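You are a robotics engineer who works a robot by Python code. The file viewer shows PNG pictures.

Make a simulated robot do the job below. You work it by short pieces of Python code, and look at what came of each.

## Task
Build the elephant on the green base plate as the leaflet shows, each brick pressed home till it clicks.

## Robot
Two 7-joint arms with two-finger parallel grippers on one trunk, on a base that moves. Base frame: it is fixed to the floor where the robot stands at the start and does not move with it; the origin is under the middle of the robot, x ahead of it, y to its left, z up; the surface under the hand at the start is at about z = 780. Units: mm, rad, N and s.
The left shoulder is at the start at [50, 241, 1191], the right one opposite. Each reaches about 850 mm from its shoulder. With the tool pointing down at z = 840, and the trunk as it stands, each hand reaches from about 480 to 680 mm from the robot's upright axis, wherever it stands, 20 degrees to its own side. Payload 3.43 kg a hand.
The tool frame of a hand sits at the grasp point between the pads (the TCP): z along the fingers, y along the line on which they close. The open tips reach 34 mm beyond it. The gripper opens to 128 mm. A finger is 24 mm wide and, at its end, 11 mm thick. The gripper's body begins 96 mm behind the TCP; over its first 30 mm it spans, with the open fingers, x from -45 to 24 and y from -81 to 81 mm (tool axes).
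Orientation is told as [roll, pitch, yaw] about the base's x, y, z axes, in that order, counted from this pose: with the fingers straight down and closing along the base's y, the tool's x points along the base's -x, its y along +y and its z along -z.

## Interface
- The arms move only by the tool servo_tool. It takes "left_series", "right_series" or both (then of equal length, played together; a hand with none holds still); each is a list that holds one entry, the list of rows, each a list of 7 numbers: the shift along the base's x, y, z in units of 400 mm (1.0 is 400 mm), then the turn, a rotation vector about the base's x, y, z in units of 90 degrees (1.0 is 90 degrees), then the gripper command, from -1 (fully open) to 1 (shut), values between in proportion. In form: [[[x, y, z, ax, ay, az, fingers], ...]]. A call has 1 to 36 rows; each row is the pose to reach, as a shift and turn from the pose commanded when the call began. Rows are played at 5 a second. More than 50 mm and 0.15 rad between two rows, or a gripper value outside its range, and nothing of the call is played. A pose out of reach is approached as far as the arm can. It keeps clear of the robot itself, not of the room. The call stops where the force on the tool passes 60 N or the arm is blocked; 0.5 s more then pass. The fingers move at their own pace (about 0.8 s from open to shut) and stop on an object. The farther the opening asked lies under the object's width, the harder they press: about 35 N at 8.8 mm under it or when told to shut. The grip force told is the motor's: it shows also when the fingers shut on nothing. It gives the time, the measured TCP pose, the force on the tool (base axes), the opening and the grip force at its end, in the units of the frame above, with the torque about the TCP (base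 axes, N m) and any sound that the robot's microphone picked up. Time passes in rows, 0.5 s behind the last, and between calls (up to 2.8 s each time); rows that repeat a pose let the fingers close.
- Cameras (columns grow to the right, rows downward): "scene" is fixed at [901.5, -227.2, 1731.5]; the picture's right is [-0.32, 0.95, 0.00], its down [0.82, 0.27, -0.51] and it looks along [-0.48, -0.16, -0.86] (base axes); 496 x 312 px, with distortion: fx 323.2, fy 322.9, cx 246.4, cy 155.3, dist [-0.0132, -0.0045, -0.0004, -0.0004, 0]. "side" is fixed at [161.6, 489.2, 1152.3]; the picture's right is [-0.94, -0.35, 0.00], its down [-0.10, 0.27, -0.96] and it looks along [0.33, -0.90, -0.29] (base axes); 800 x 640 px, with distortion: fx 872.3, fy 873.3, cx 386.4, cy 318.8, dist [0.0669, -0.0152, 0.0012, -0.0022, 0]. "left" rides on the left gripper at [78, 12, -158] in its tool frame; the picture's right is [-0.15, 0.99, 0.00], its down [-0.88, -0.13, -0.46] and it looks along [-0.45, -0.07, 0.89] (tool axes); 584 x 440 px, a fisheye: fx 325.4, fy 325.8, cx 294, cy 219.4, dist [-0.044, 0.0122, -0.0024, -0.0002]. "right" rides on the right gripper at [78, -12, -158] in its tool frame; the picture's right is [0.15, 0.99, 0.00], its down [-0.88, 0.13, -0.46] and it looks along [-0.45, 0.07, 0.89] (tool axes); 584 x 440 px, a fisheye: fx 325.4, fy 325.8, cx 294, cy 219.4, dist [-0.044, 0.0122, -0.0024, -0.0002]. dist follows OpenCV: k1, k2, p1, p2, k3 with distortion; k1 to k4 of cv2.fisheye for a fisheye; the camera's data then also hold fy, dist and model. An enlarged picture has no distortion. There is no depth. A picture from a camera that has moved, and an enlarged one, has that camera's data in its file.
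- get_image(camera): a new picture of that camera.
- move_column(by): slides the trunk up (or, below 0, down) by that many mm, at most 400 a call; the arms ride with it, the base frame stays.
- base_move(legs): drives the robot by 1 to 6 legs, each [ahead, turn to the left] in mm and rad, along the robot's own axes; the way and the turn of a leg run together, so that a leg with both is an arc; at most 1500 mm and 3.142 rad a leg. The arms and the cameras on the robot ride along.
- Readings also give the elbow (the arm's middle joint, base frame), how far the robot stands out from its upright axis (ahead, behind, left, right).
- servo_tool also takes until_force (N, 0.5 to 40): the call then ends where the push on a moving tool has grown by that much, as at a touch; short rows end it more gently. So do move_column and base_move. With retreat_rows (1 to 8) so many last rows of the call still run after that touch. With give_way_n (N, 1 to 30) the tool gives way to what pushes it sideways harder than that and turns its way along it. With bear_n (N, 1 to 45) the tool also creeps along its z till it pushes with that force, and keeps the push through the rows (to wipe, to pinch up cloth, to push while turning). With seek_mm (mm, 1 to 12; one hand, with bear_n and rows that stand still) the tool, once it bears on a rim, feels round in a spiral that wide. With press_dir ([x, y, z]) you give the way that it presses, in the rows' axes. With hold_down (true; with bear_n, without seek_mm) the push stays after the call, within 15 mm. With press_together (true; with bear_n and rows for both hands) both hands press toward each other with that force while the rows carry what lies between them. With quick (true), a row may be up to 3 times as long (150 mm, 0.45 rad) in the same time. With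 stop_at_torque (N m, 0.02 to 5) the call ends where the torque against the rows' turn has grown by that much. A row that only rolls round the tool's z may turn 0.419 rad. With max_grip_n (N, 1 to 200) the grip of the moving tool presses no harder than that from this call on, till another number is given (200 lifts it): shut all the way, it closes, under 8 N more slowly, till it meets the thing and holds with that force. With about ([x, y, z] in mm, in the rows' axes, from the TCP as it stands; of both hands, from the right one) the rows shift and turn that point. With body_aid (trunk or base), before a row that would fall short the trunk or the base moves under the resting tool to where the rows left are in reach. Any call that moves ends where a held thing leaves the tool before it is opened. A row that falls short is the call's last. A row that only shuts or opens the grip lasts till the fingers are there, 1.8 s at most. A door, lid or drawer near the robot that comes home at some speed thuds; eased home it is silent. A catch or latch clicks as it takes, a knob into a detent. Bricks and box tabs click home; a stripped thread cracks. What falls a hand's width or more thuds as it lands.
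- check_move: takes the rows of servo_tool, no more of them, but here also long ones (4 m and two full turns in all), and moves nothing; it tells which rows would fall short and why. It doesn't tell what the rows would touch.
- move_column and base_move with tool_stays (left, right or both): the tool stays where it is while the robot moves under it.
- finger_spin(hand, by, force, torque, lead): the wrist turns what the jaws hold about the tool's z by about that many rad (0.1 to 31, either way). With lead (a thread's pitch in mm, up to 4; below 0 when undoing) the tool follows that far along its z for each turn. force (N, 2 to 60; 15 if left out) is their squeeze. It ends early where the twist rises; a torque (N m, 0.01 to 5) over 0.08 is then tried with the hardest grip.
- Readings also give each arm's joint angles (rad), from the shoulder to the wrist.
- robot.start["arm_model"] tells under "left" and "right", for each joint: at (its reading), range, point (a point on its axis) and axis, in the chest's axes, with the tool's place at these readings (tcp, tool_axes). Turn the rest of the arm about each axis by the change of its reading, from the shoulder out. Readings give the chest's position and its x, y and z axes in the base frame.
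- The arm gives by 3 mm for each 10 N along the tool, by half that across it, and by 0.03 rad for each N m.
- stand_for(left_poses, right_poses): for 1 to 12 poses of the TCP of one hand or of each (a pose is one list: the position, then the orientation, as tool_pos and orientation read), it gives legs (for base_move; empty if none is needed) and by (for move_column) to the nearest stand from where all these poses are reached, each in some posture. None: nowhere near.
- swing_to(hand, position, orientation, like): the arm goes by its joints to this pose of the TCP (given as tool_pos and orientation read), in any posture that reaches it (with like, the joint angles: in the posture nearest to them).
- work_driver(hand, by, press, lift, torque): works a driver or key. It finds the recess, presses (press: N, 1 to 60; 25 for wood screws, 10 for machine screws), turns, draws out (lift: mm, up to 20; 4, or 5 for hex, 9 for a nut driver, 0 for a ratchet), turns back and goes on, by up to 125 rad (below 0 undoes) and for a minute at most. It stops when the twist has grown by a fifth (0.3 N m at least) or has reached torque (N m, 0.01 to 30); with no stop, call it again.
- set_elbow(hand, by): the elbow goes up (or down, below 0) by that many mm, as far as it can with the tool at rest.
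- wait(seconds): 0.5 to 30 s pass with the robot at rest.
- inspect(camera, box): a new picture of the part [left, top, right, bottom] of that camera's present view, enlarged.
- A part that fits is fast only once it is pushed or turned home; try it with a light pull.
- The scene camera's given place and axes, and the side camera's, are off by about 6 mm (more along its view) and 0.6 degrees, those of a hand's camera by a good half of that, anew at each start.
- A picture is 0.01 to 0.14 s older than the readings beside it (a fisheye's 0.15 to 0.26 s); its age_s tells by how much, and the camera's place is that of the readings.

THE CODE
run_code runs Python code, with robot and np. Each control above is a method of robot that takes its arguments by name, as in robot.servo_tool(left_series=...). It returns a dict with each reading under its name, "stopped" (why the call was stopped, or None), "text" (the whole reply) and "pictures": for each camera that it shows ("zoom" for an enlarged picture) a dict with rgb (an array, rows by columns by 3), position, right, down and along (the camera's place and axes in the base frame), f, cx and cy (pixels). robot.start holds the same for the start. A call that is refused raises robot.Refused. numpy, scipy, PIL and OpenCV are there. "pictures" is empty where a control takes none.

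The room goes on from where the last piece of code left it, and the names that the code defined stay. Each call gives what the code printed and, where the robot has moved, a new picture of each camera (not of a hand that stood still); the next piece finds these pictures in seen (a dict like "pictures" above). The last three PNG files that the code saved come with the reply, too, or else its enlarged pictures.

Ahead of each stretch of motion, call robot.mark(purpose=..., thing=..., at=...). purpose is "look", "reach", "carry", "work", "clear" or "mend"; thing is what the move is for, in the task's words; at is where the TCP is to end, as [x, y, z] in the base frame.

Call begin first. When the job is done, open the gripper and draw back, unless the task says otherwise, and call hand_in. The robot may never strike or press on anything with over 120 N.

Request:
begin()

```text
The code runs in /workdir/runs/start0.
time_s: 0.0
left_tool_pos: [438.4, -46.3, 1041.5]
left_orientation: [0.0, 0.0, 0.001]
left_ft_force: [0.2, 0.2, -0.5]
left_torque: [-0.01, 0.01, 0.0]
left_gripper_width: 128.2
left_grasp_force: 0.0
left_joint angles: [1.77, 0.063, -1.546, 1.407, -1.381, 1.639, -1.787]
left_elbow: [354.7, 243.0, 1252.4]
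right_tool_pos: [353.0, -528.2, 1067.9]
right_orientation: [0.0, -0.001, -0.002]
right_ft_force: [0.2, -0.3, -0.7]
right_torque: [0.01, 0.0, 0.01]
right_gripper_width: 128.2
right_grasp_force: 0.0
right_joint angles: [0.499, 1.497, -0.077, 1.707, 1.562, -1.998, 0.155]
right_elbow: [78.6, -548.5, 1177.5]
trunk travel left (down, up): [-362.0, 39.0]
robot x, y, heading: [0.9, -1.0, -0.0]
stands out: [483.0, 280.0, 299.0, 609.0]
chest position: [0.6, 0.3, 1191.1]
chest axes: [[1.0, 0.0, 0.0], [0.0, 1.0, 0.0], [0.0, 0.0, 1.0]]
at 0 s; pictures: scene, right, left, side
```

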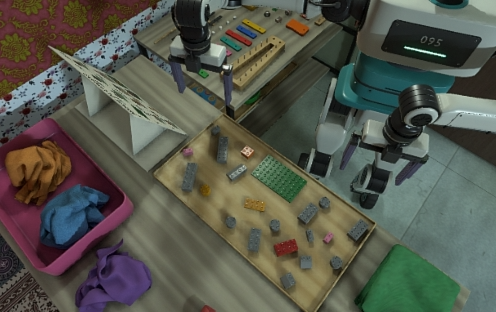

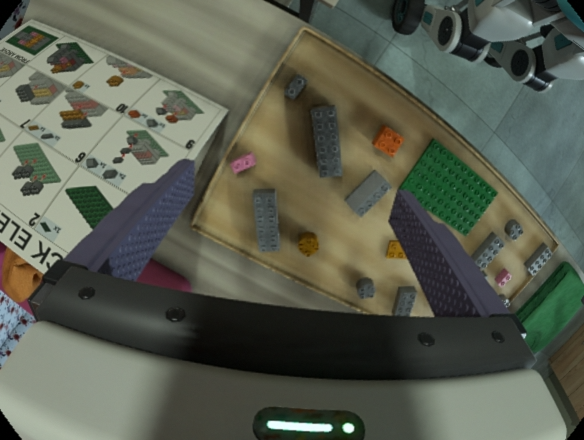

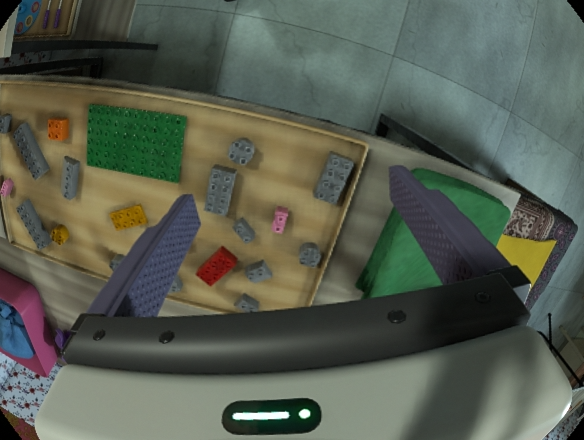

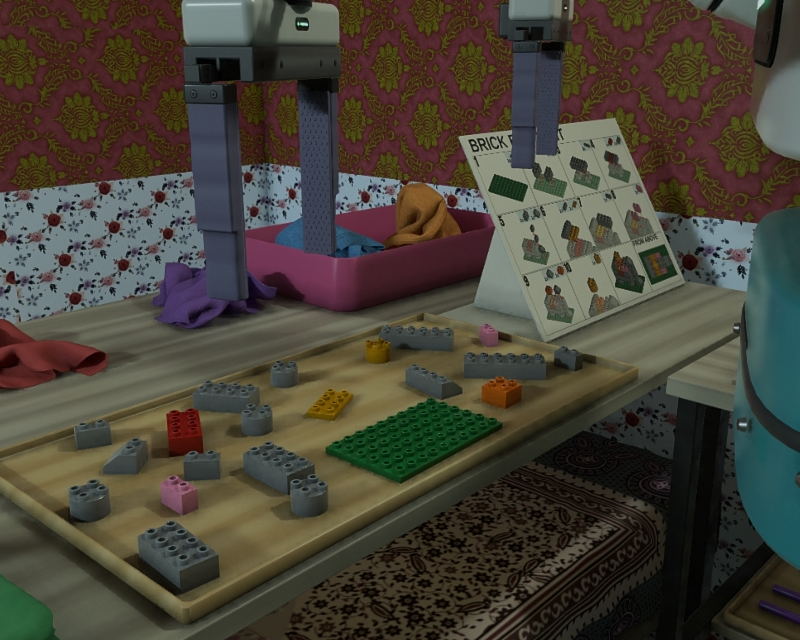

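```python
from PIL import Image
import cv2
print(robot.start.keys())
print(robot.start['arm_model'])
def save(p,name,s=1):
    im=Image.fromarray(p['rgb'] if isinstance(p,dict) else p)
    if s!=1: im=im.resize((int(im.width*s),int(im.height*s)),Image.LANCZOS)
    im.save(name)
r=robot.inspect(camera='side',box=[450,110,700,345])
z=r['pictures']['zoom']; print({k:(v if k!='rgb' else v.shape) for k,v in z.items()})
save(z,'a.png')
r=robot.inspect(camera='right',box=[0,10,230,270])
z=r['pictures']['zoom']; print({k:(v if k!='rgb' else v.shape) for k,v in z.items()})
save(z,'b.png')
print(r['text'])
```

```text
dict_keys(['stopped', 'text', 'time_s', 'left_tool_pos', 'left_orientation', 'left_ft_force', 'left_torque', 'left_gripper_width', 'left_grasp_force', 'left_joint angles', 'left_elbow', 'right_tool_pos', 'right_orientation', 'right_ft_force', 'right_torque', 'right_gripper_width', 'right_grasp_force', 'right_joint angles', 'right_elbow', 'trunk travel left (down, up)', 'robot x, y, heading', 'stands out', 'chest position', 'chest axes', 'pictures', 'arm_model'])
{'left': {'at': [1.76907, 0.06213, -1.54566, 1.40743, -1.38125, 1.63921, -1.78722], 'range': [[-1.15192, 2.96706], [-0.40143, 2.56563], [-2.56563, 2.56563], [0.03491, 2.51327], [-2.86234, 2.86234], [-2.00713, 2.00713], [-3.00197, 3.00197]], 'point': [[50.0, 176.8, 0.0], [50.0, 241.2, 0.0], [141.0, 246.9, 18.3], [354.5, 240.4, 61.7], [394.2, 151.4, 72.0], [437.9, -47.4, 85.9], [437.9, -47.4, 30.9]], 'axis': [[0.0, -1.0, 0.0], [-0.1969, 0.0, 0.9804], [-0.9785, -0.0621, -0.1966], [0.1984, -0.0251, -0.9798], [-0.2143, 0.9744, -0.0683], [0.9767, 0.2148, 0.0], [0.0, 0.0, 1.0]], 'slides': [False, False, False, False, False, False, False], 'tcp': [437.9, -47.4, -150.1], 'tool_axes': [[-1.0, 0.0, 0.0], [0.0, 1.0, 0.0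], [0.0, 0.0, -1.0]]}, 'right': {'at': [0.49847, 1.49802, -0.07662, 1.70658, 1.56242, -1.99788, 0.15621], 'range': [[-1.15192, 2.96706], [-0.40143, 2.56563], [-2.56563, 2.56563], [0.03491, 2.51327], [-2.86234, 2.86234], [-2.00713, 2.00713], [-3.00197, 3.00197]], 'point': [[50.0, -176.7, 0.0], [50.0, -241.1, 0.0], [53.2, -333.9, -5.9], [79.0, -550.2, -11.6], [168.5, -556.5, 28.0], [351.9, -527.8, 112.5], [352.0, -527.8, 57.5]], 'axis': [[0.0, -1.0, 0.0], [-0.8783, 0.0, -0.4781], [0.0348, -0.9973, -0.0639], [-0.4081, -0.0726, 0.9101], [0.8992, 0.1406, 0.4144], [0.1545, -0.988, -0.0002], [0.0002, 0.0002, -1.0]], 'slides': [False, False, False, False, False, False, False], 'tcp': [352.0, -527.7, -123.5], 'tool_axes': [[-1.0, 0.001, -0.0002], [0.001, 1.0, 0.0002], [0.0002, 0.0002, -1.0]]}}
{'position': array([ 161.6,  489.2, 1152.3]), 'right': array([-0.9381, -0.3465,  0.    ]), 'down': array([-0.0996,  0.2696, -0.9578]), 'along': array([ 0.3318, -0.8985, -0.2874]), 'f': 2384.7, 'cx': -112.9, 'cy': 568.4, 'age_s': 0.065, 'rgb': (640, 800, 3)}
{'position': array([ 275. , -538.6, 1225. ]), 'right': array([-1.466e-01,  9.892e-01,  5.000e-04]), 'down': array([0.8808, 0.1303, 0.4552]), 'along': array([ 0.4503,  0.0672, -0.8903]), 'f': 245.4, 'cx': 526.1, 'cy': 526.1, 'age_s': 0.22, 'rgb': (584, 584, 3)}
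0.75 times; it has an f, cx and cy of its own
at 0 s; pictures: a.png, b.png
```

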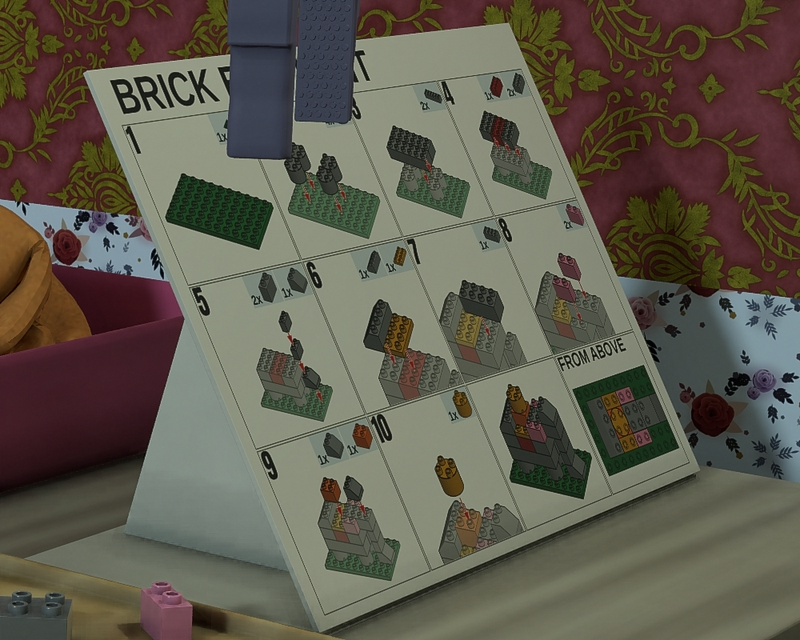

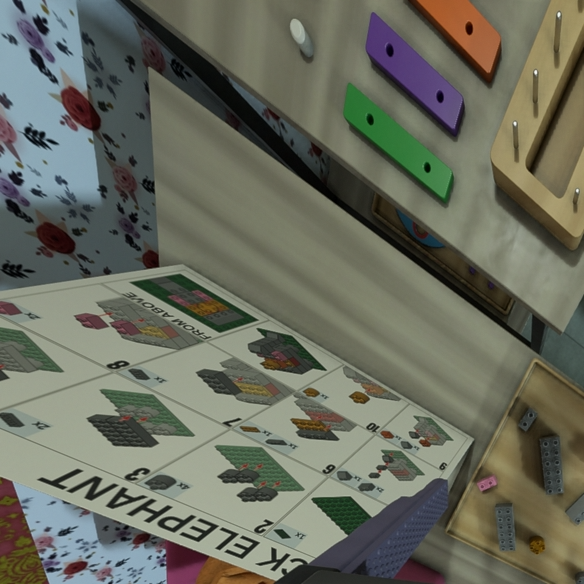

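```python
def cam_of(p):
    R=np.array([p['right'],p['down'],p['along']],float)
    return R,np.array(p['position'],float),p['f'],p['cx'],p['cy']
def proj(p,X):
    R,c,f,cx,cy=cam_of(p)
    q=(np.atleast_2d(X)-c)@R.T
    return np.stack([f*q[:,0]/q[:,2]+cx,f*q[:,1]/q[:,2]+cy],1)
def ray(p,uv):
    R,c,f,cx,cy=cam_of(p)
    uv=np.atleast_2d(np.array(uv,float))
    d=np.stack([(uv[:,0]-cx)/f,(uv[:,1]-cy)/f,np.ones(len(uv))],1)@R
    return c,d/np.linalg.norm(d,axis=1,keepdims=True)
def onz(p,uv,z):
    c,d=ray(p,uv)
    return c+d*((z-c[2])/d[:,2])[:,None]
def zoom(cam,box):
    return robot.inspect(camera=cam,box=[int(b) for b in box])['pictures']['zoom']
zl=zoom('side',[450,110,700,345])
# leaflet corners in that picture
C=np.float32([[85,71],[512,24],[699,474],[322,631]])
W,H=2400,2000
def leaf_rect(z):
    # homography from z pixel to leaflet
    K0=np.array([[zl['f'],0,zl['cx']],[0,zl['f'],zl['cy']],[0,0,1]])
    K1=np.array([[z['f'],0,z['cx']],[0,z['f'],z['cy']],[0,0,1]])
    H0=cv2.getPerspectiveTransform(C,np.float32([[0,0],[W,0],[W,H],[0,H]]))
    Hh=H0@K0@np.linalg.inv(K1)
    im=cv2.warpPerspective(z['rgb'],Hh,(W,H),flags=cv2.INTER_CUBIC)
    m=cv2.warpPerspective(np.ones(z['rgb'].shape[:2],np.float32),Hh,(W,H))
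    return im,m
acc=np.zeros((H,W,3));wt=np.zeros((H,W))
for x0 in (455,510,565):
  for y0 in (112,160,208,240):
    z=zoom('side',[x0,y0,x0+133,y0+106])
    im,m=leaf_rect(z)
    m=cv2.erode((m>0.99).astype(np.uint8),np.ones((15,15))).astype(float)
    acc+=im*m[...,None];wt+=m
print(z['f'])
L=(acc/np.maximum(wt,1e-6)[...,None])
L=np.clip(L*1.6,0,255).astype(np.uint8)
Image.fromarray(L[200:850]).save('a.png')
Image.fromarray(L[760:1420]).save('b.png')
Image.fromarray(L[1330:2000]).save('c.png')
```

```text
5283.6
at 0 s; pictures: none, as the robot has not moved
```

View /workdir/runs/start0/a.png

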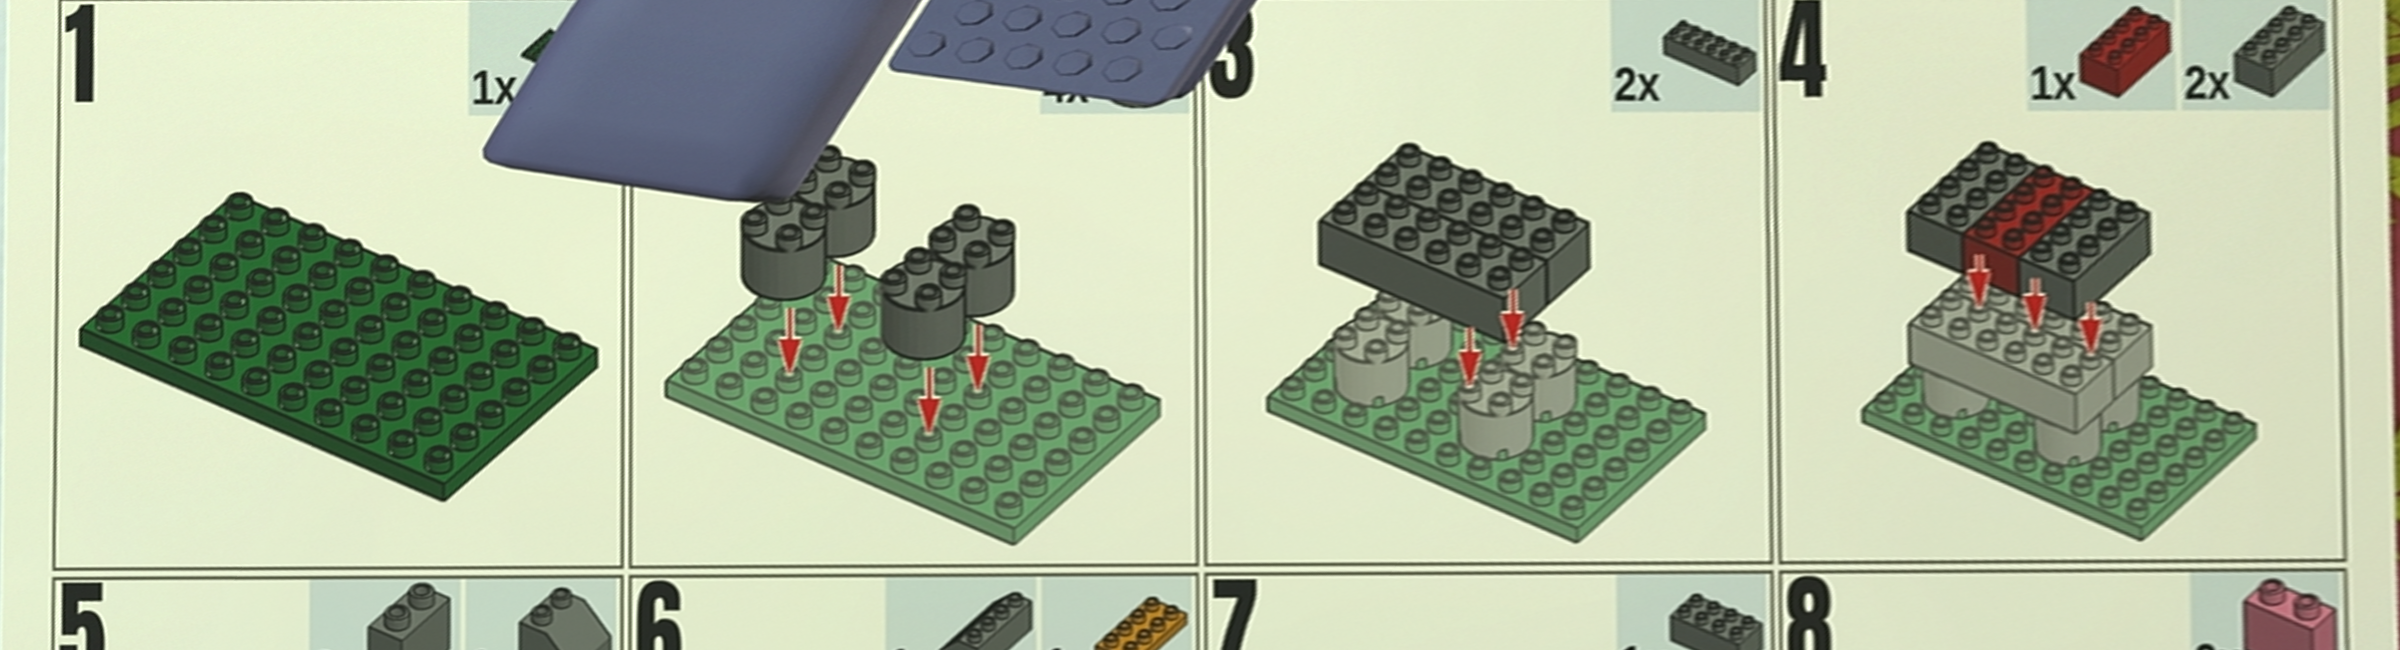

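View /workdir/runs/start0/b.png

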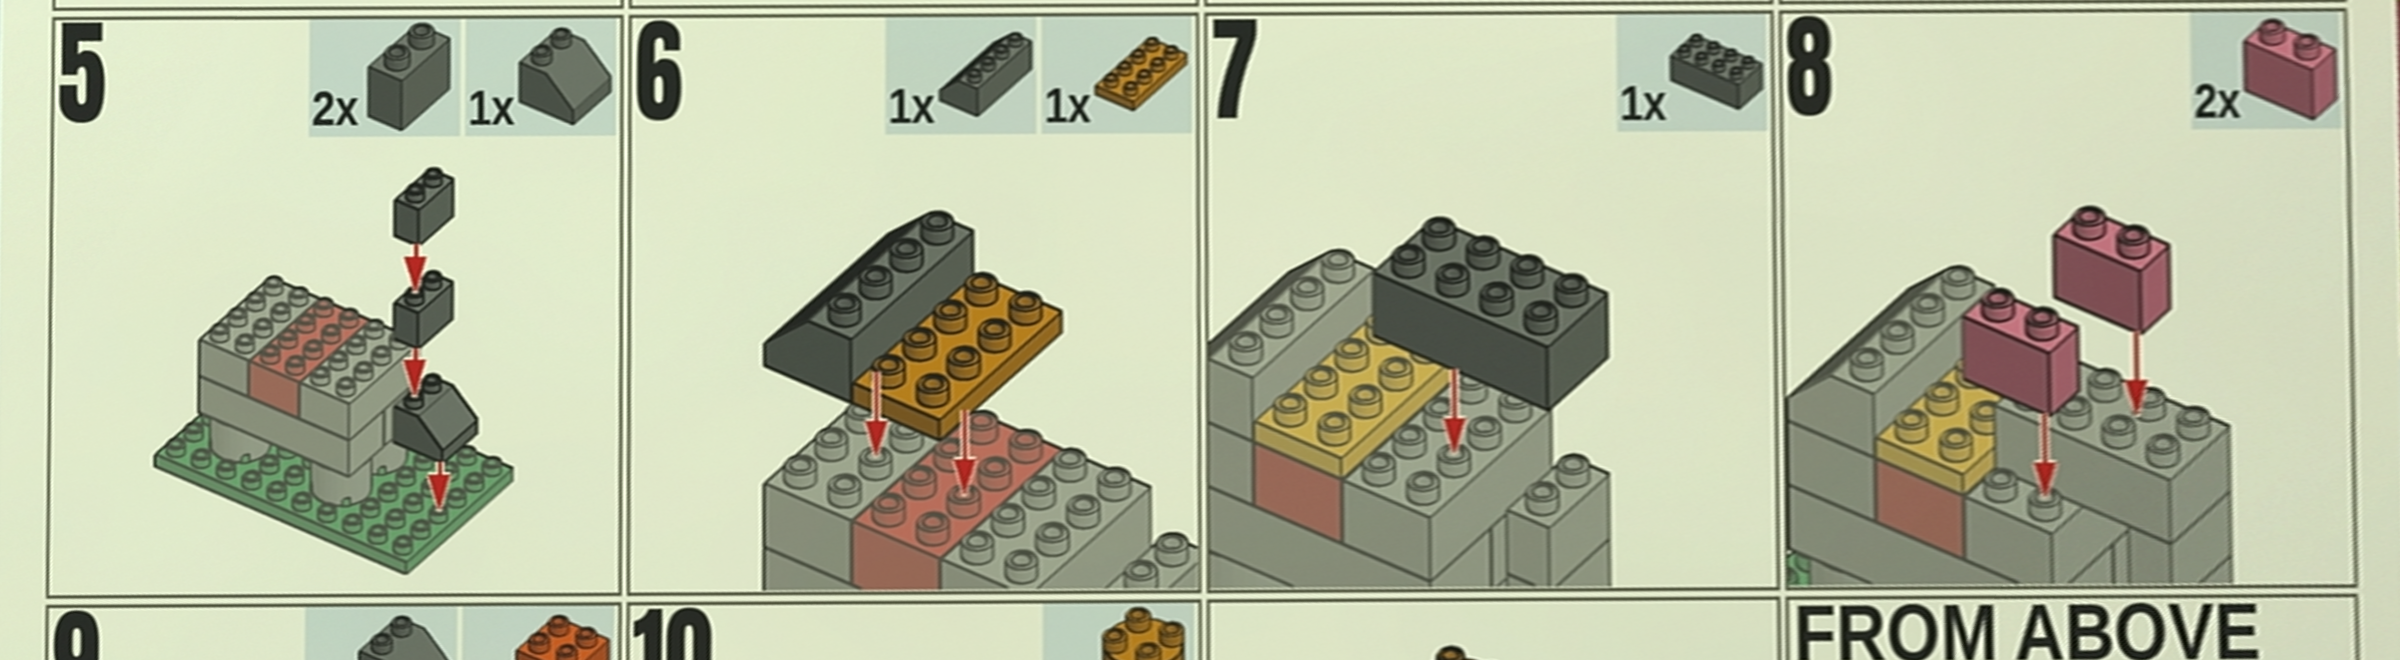

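View /workdir/runs/start0/c.png

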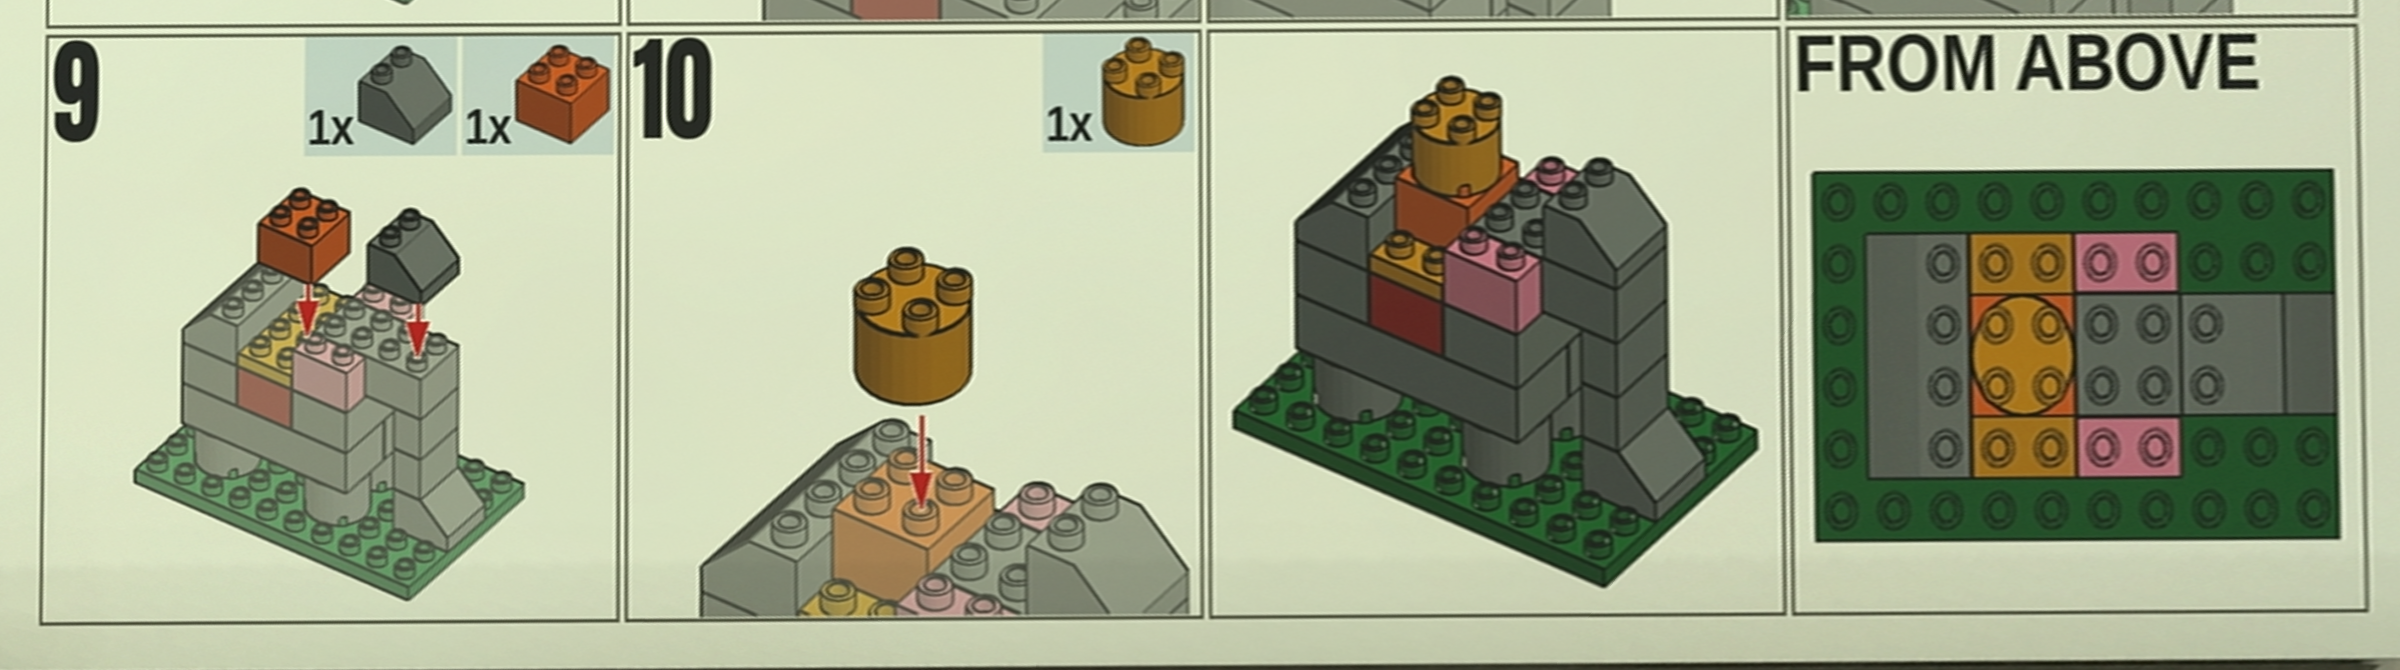

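```python
Z={}
Z['scene']=zoom('scene',[140,105,390,312])
Z['side']=zoom('side',[0,280,650,630])
Z['left']=zoom('left',[0,70,380,330])
Z['right']=zoom('right',[180,20,584,330])
for k,z in Z.items(): print(k,{a:(v if a!='rgb' else v.shape) for a,v in z.items()})
save(Z['scene'],'a.png',2);save(Z['left'],'b.png',2);save(Z['right'],'c.png',2)
```

```text
scene {'position': array([ 901.5, -227.2, 1731.5]), 'right': array([-0.3153,  0.949 ,  0.    ]), 'down': array([ 0.8173,  0.2715, -0.5082]), 'along': array([-0.4823, -0.1602, -0.8612]), 'f': 482.9, 'cx': 219.7, 'cy': 75.3, 'age_s': 0.054, 'rgb': (312, 496, 3)}
side {'position': array([ 161.6,  489.2, 1152.3]), 'right': array([-0.9381, -0.3465,  0.    ]), 'down': array([-0.0996,  0.2696, -0.9578]), 'along': array([ 0.3318, -0.8985, -0.2874]), 'f': 1085.0, 'cx': 473.3, 'cy': 229.3, 'age_s': 0.065, 'rgb': (640, 800, 3)}
left {'position': array([ 359.7,  -36.1, 1199. ]), 'right': array([ 1.460e-01,  9.893e-01, -1.000e-04]), 'down': array([ 0.8802, -0.1298,  0.4564]), 'along': array([ 0.4515, -0.0667, -0.8898]), 'f': 314.1, 'cx': 490.8, 'cy': 330.4, 'age_s': 0.174, 'rgb': (584, 584, 3)}
right {'position': array([ 275. , -538.6, 1225. ]), 'right': array([-1.466e-01,  9.892e-01,  5.000e-04]), 'down': array([0.8808, 0.1303, 0.4552]), 'along': array([ 0.4503,  0.0672, -0.8903]), 'f': 217.7, 'cx': 117.1, 'cy': 466.5, 'age_s': 0.22, 'rgb': (584, 584, 3)}
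at 0 s; pictures: a.png, b.png, c.png
```

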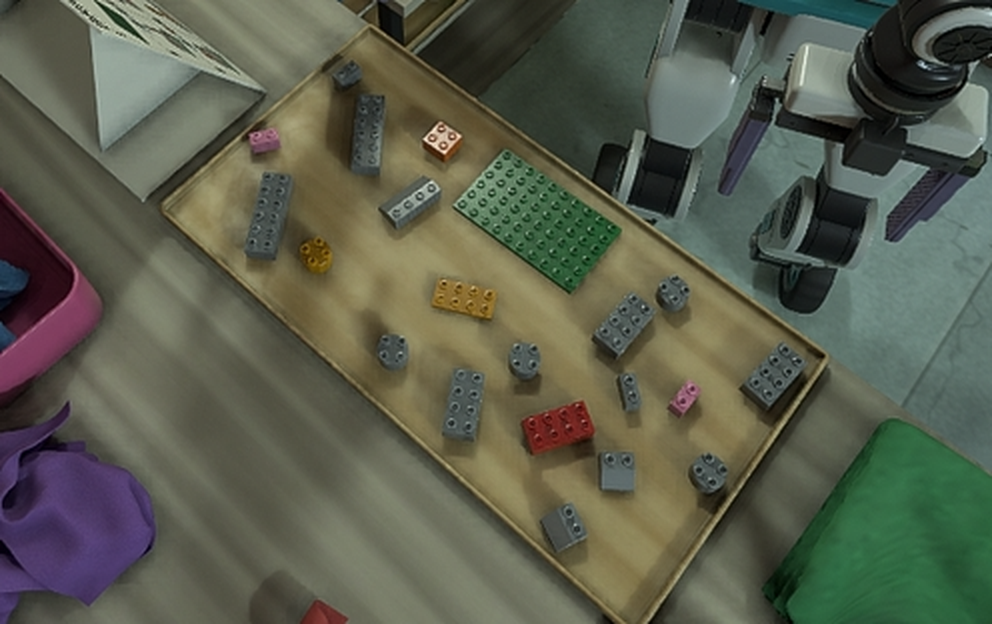

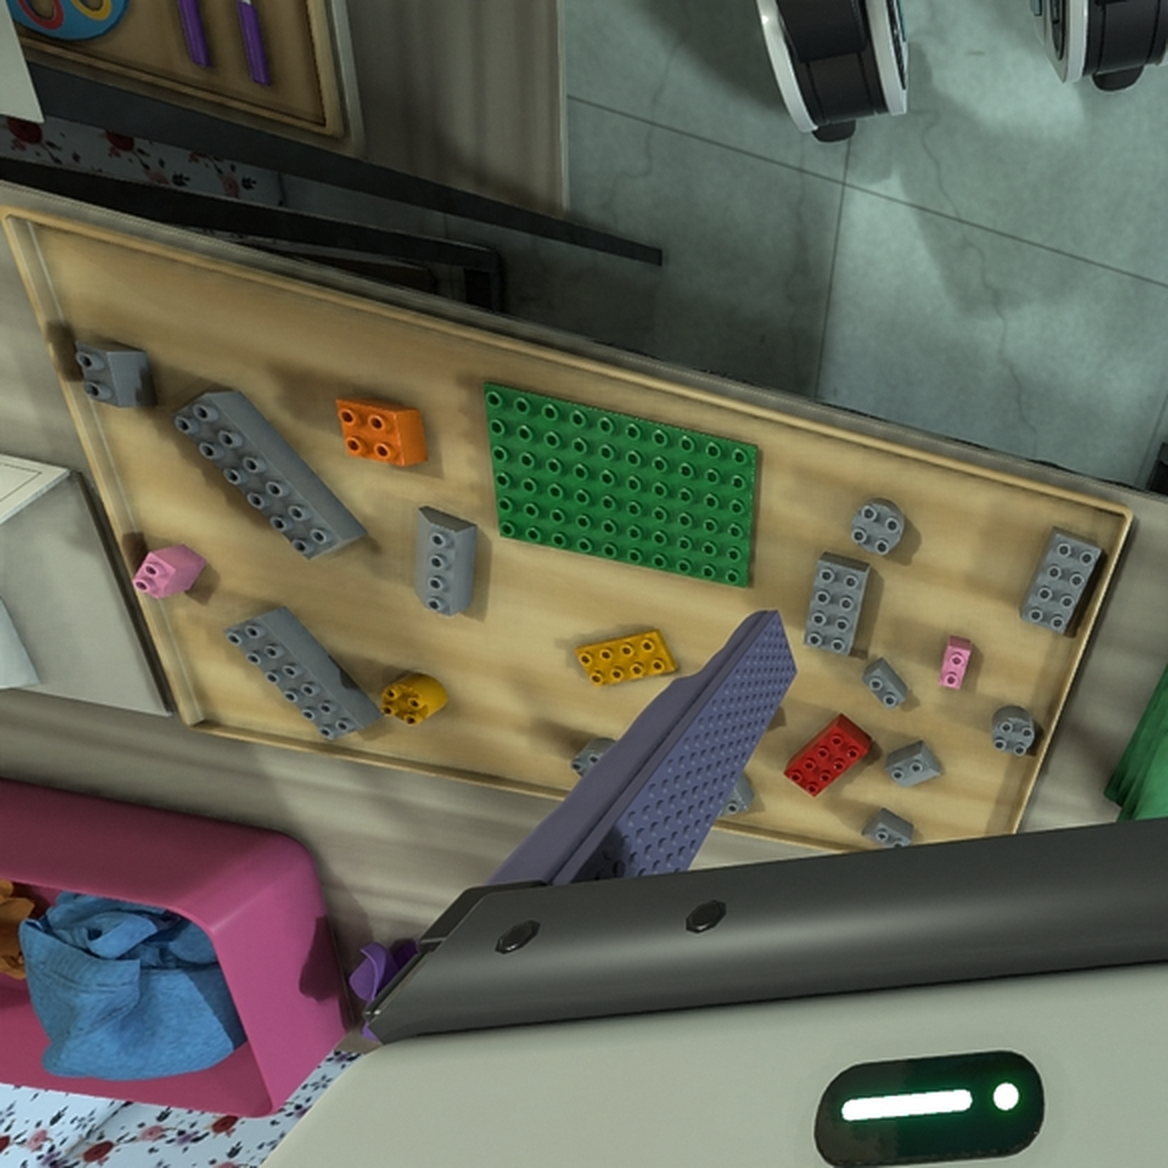

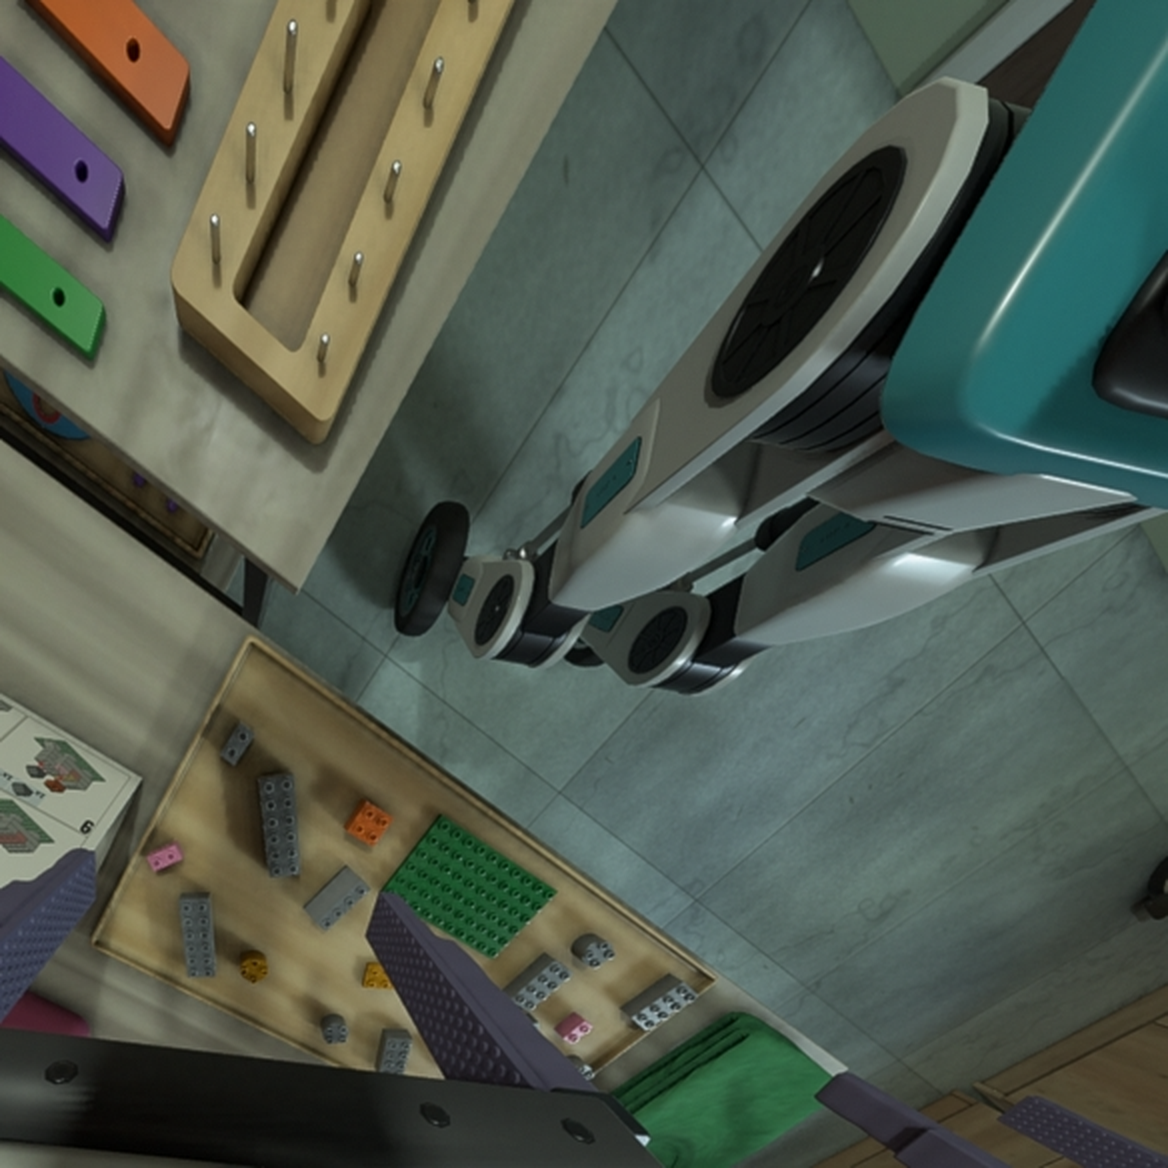

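```python
def tri(obs):
    A=np.zeros((3,3));b=np.zeros(3)
    for p,uv in obs:
        c,d=ray(p,uv);d=d[0];M=np.eye(3)-np.outer(d,d);A+=M;b+=M@c
    X=np.linalg.solve(A,b)
    res=[np.linalg.norm(np.cross(X-ray(p,uv)[0],ray(p,uv)[1][0])) for p,uv in obs]
    return X,np.round(res,1)
pc={'scene':[(505,149),(622,229),(572,293),(454,207)],'left':[(485,384),(757,445),(749,586),(500,535)],'right':[(441,816),(556,890),(495,957),(383,890)]}
P=[]
for i in range(4):
    X,r=tri([(Z[k],(np.array(pc[k][i])-0.5)/2) for k in pc]);P.append(X);print(X.round(1),r)
P=np.array(P);print([np.linalg.norm(P[i]-P[(i+1)%4]) for i in range(4)])
CAM={'scene':dict(f=(323.2,322.9),c=(246.4,155.3),d=[-0.0132,-0.0045,-0.0004,-0.0004,0],wh=(496,312)),
'side':dict(f=(872.3,873.3),c=(386.4,318.8),d=[0.0669,-0.0152,0.0012,-0.0022,0],wh=(800,640)),
'left':dict(f=(325.4,325.8),c=(294,219.4),d=[-0.044,0.0122,-0.0024,-0.0002],wh=(584,440)),
'right':dict(f=(325.4,325.8),c=(294,219.4),d=[-0.044,0.0122,-0.0024,-0.0002],wh=(584,440))}
def rawproj(cam,p,X):
    R=np.array([p['right'],p['down'],p['along']],float);q=(np.atleast_2d(X)-np.array(p['position']))@R.T
    C=CAM[cam];K=np.array([[C['f'][0],0,C['c'][0]],[0,C['f'][1],C['c'][1]],[0,0,1]])
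    if cam in('left','right'):
        return cv2.fisheye.projectPoints(q.reshape(1,-1,3),np.zeros(3),np.zeros(3),K,np.array(C['d']))[0].reshape(-1,2)
    return cv2.projectPoints(q,np.zeros(3),np.zeros(3),K,np.array(C['d'],float))[0].reshape(-1,2)
for k in Z:
    print(k,rawproj(k,Z[k],P).round(0))
    z=zoom(k,np.r_[rawproj(k,Z[k],P).min(0)-5,rawproj(k,Z[k],P).max(0)+5]); print(z['f'],z['rgb'].shape)
    save(z,'p_%s.png'%k,1.5)
```

```text
[ 341.1 -330.   790.7] [7.5 2.3 7.4]
[ 397.7 -181.3  790.3] [7.4 1.7 7.7]
[ 485.9 -213.5  791.4] [8.7 2.9 9.6]
[ 427.4 -363.2  789.8] [8.7 5.  9.7]
[np.float64(159.04455900961943), np.float64(93.97624415020253), np.float64(160.7665762316572), np.float64(92.52357606278123)]
scene [[270. 153.]
 [309. 180.]
 [293. 201.]
 [253. 172.]]
1733.8 (312, 496, 3)
side [[499. 423.]
 [398. 478.]
 [323. 448.]
 [428. 402.]]
3777.4 (640, 800, 3)
left [[ 91. 105.]
 [188. 116.]
 [182. 182.]
 [ 89. 164.]]
1166.1 (584, 584, 3)
right [[429. 142.]
 [493. 194.]
 [462. 237.]
 [395. 192.]]
1265.4 (584, 584, 3)
at 0 s; pictures: p_side.png, p_left.png, p_right.png
```

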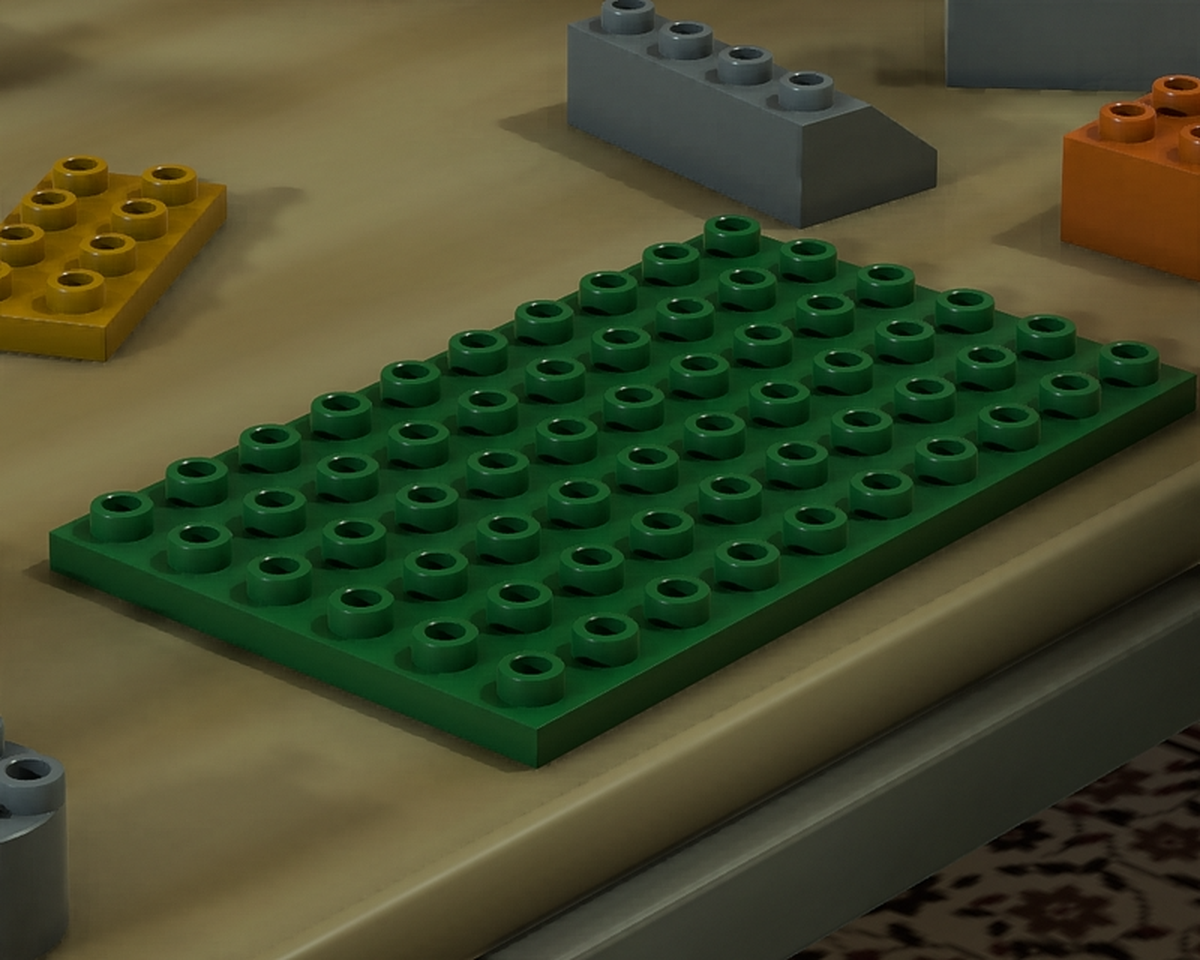

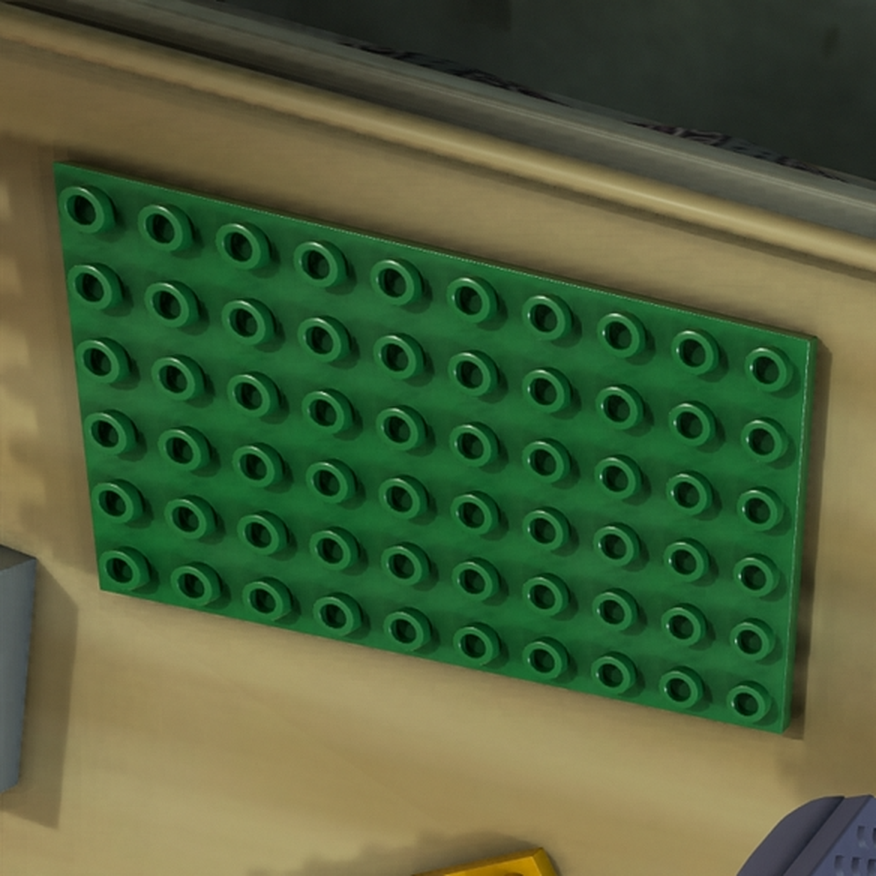

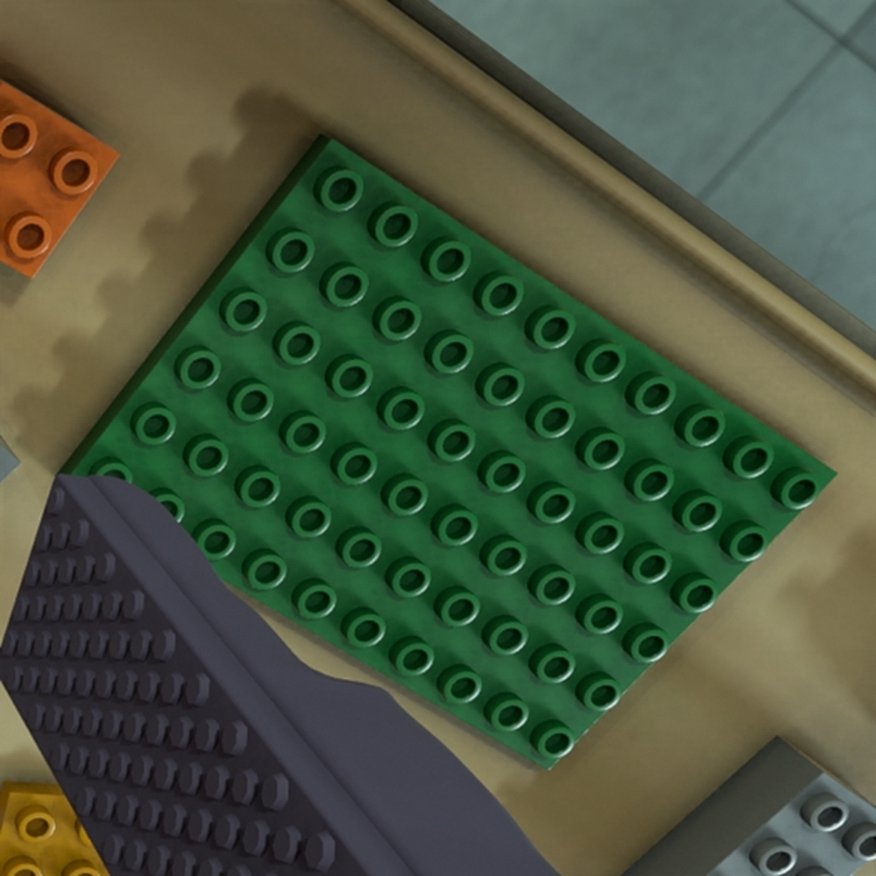

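```python
def ortho(p,c,half,z,res,ang=0.0):
    # image: columns along u=(cos,sin), rows along -v
    hx,hy=(half,half) if np.isscalar(half) else half
    nx,ny=int(round(2*hx/res))+1,int(round(2*hy/res))+1
    u=np.array([np.cos(ang),np.sin(ang),0]);v=np.array([-np.sin(ang),np.cos(ang),0])
    o=np.array([c[0],c[1],z])-hx*u+hy*v
    R,cc,f,cx,cy=cam_of(p);K=np.array([[f,0,cx],[0,f,cy],[0,0,1]])
    Hh=K@R@np.stack([u*res,-v*res,o-cc],1)
    return cv2.warpPerspective(p['rgb'],Hh,(nx,ny),flags=cv2.INTER_CUBIC|cv2.WARP_INVERSE_MAP)
def boxfor(cam,p,X,m=3):
    uv=rawproj(cam,p,X);W_,H_=CAM[cam]['wh']
    b=np.r_[uv.min(0)-m,uv.max(0)+m]
    return [max(0,b[0]),max(0,b[1]),min(W_,b[2]),min(H_,b[3])]
# brick stud-top centres (or a stud pair) clicked in the scene zoom (2x)
S2=lambda uv,z:onz(Z['scene'],(np.array(uv,float)-0.5)/2,z)
zt=807
init={ # name:(type, stud a, stud b)  a->b along the local x
'g12a':('1x2',(338,77),(352,66)),
'g26a':('2x6',(370,101),(366,160)),
'or':('2x2',(433,131),(450,143)),
'pkA':('1x2',(256,140),(271,136)),
'g26b':('2x6',(277,179),(261,246)),
'yr':('round',(306,250),(324,253)),
's24':('slope4',(391,215),(432,189)),
'yp':('plate',(442,292),(489,300)),
'rA':('round',(393,340),(393,358)),
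'rB':('round',(524,349),(524,367)),
'g24a':('2x4',(469,377),(461,422)),
'red':('2x4',(534,429),(582,417)),
'g24b':('2x4',(608,337),(641,303)),
'rC':('round',(665,283),(680,299)),
'g12b':('1x2',(625,379),(631,396)),
'pkB':('1x2',(679,404),(691,390)),
'g24c':('2x4',(759,388),(793,355)),
'rD':('round',(701,465),(718,478)),
's22a':('slope2',(609,459),(626,459)),
's22b':('slope2',(567,511),(576,528)),
}
for k,(t,a,b) in init.items():
    A=S2(a,zt)[0];B=S2(b,zt)[0];print(k,t,((A+B)/2).round(0),np.degrees(np.arctan2(*(B-A)[1::-1])).round(0))
T0={}
for k,(t,a,b) in init.items():
    c=(S2(a,zt)[0]+S2(b,zt)[0])/2
    r={'2x6':62,'2x4':50,'plate':50,'slope4':52}.get(t,38)
    X=np.array([[c[0]+r*np.cos(a_),c[1]+r*np.sin(a_),zz] for a_ in np.arange(8)*np.pi/4 for zz in (783,808)])
    T0[k]={}
    for cam in Z:
        try: T0[k][cam]=zoom(cam,boxfor(cam,Z[cam],X,0))
        except Exception as e: print(k,cam,e)
X=np.r_[P,P+[0,0,8]]
T0['base']={cam:zoom(cam,boxfor(cam,Z[cam],X,8)) for cam in Z}
def sheet(ims,n,lab=None):
    h=max(i.shape[0] for i in ims);w=max(i.shape[1] for i in ims)
    S=np.zeros((h*((len(ims)+n-1)//n),w*n,3),np.uint8)
    for i,im in enumerate(ims):
        im=im.copy()
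        if lab: cv2.putText(im,str(lab[i]),(4,16),0,0.55,(255,255,0),1,cv2.LINE_AA)
        S[i//n*h:i//n*h+im.shape[0],i%n*w:i%n*w+im.shape[1]]=im
    return S
def bright(a,g=1.5): return np.clip(a*float(g),0,255).astype(np.uint8)
for cam,fn in(('scene','a.png'),('side','b.png'),('left','c.png')):
    ims=[bright(cv2.resize(T0[k][cam]['rgb'],None,fx=380/T0[k][cam]['rgb'].shape[1],fy=380/T0[k][cam]['rgb'].shape[1],interpolation=cv2.INTER_AREA)) for k in init]
    save(sheet(ims,5,list(init)),fn)
```

```text
g12a 1x2 [ 316. -538.  807.] 154.0
g26a 2x6 [ 383. -485.  807.] 17.0
or 2x2 [ 366. -403.  807.] 69.0
pkA 1x2 [ 430. -592.  807.] 126.0
g26b 2x6 [ 513. -549.  807.] 11.0
yr round [ 541. -485.  807.] 98.0
s24 slope4 [ 454. -408.  807.] 144.0
yp plate [ 539. -320.  807.] 98.0
rA round [ 615. -371.  807.] 20.0
rB round [ 583. -246.  807.] 16.0
g24a 2x4 [ 640. -288.  807.] 8.0
red 2x4 [ 634. -197.  807.] 122.0
g24b 2x4 [ 512. -160.  807.] 153.0
rC round [ 466. -121.  807.] 55.0
g12b 1x2 [ 579. -142.  807.] 32.0
pkB 1x2 [571. -87. 807.] 154.0
g24c 2x4 [518.  -8. 807.] 149.0
rD round [633. -52. 807.] 69.0
s22a slope2 [ 649. -136.  807.] 108.0
s22b slope2 [ 714. -164.  807.] 44.0
at 0 s; pictures: a.png, b.png, c.png
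```

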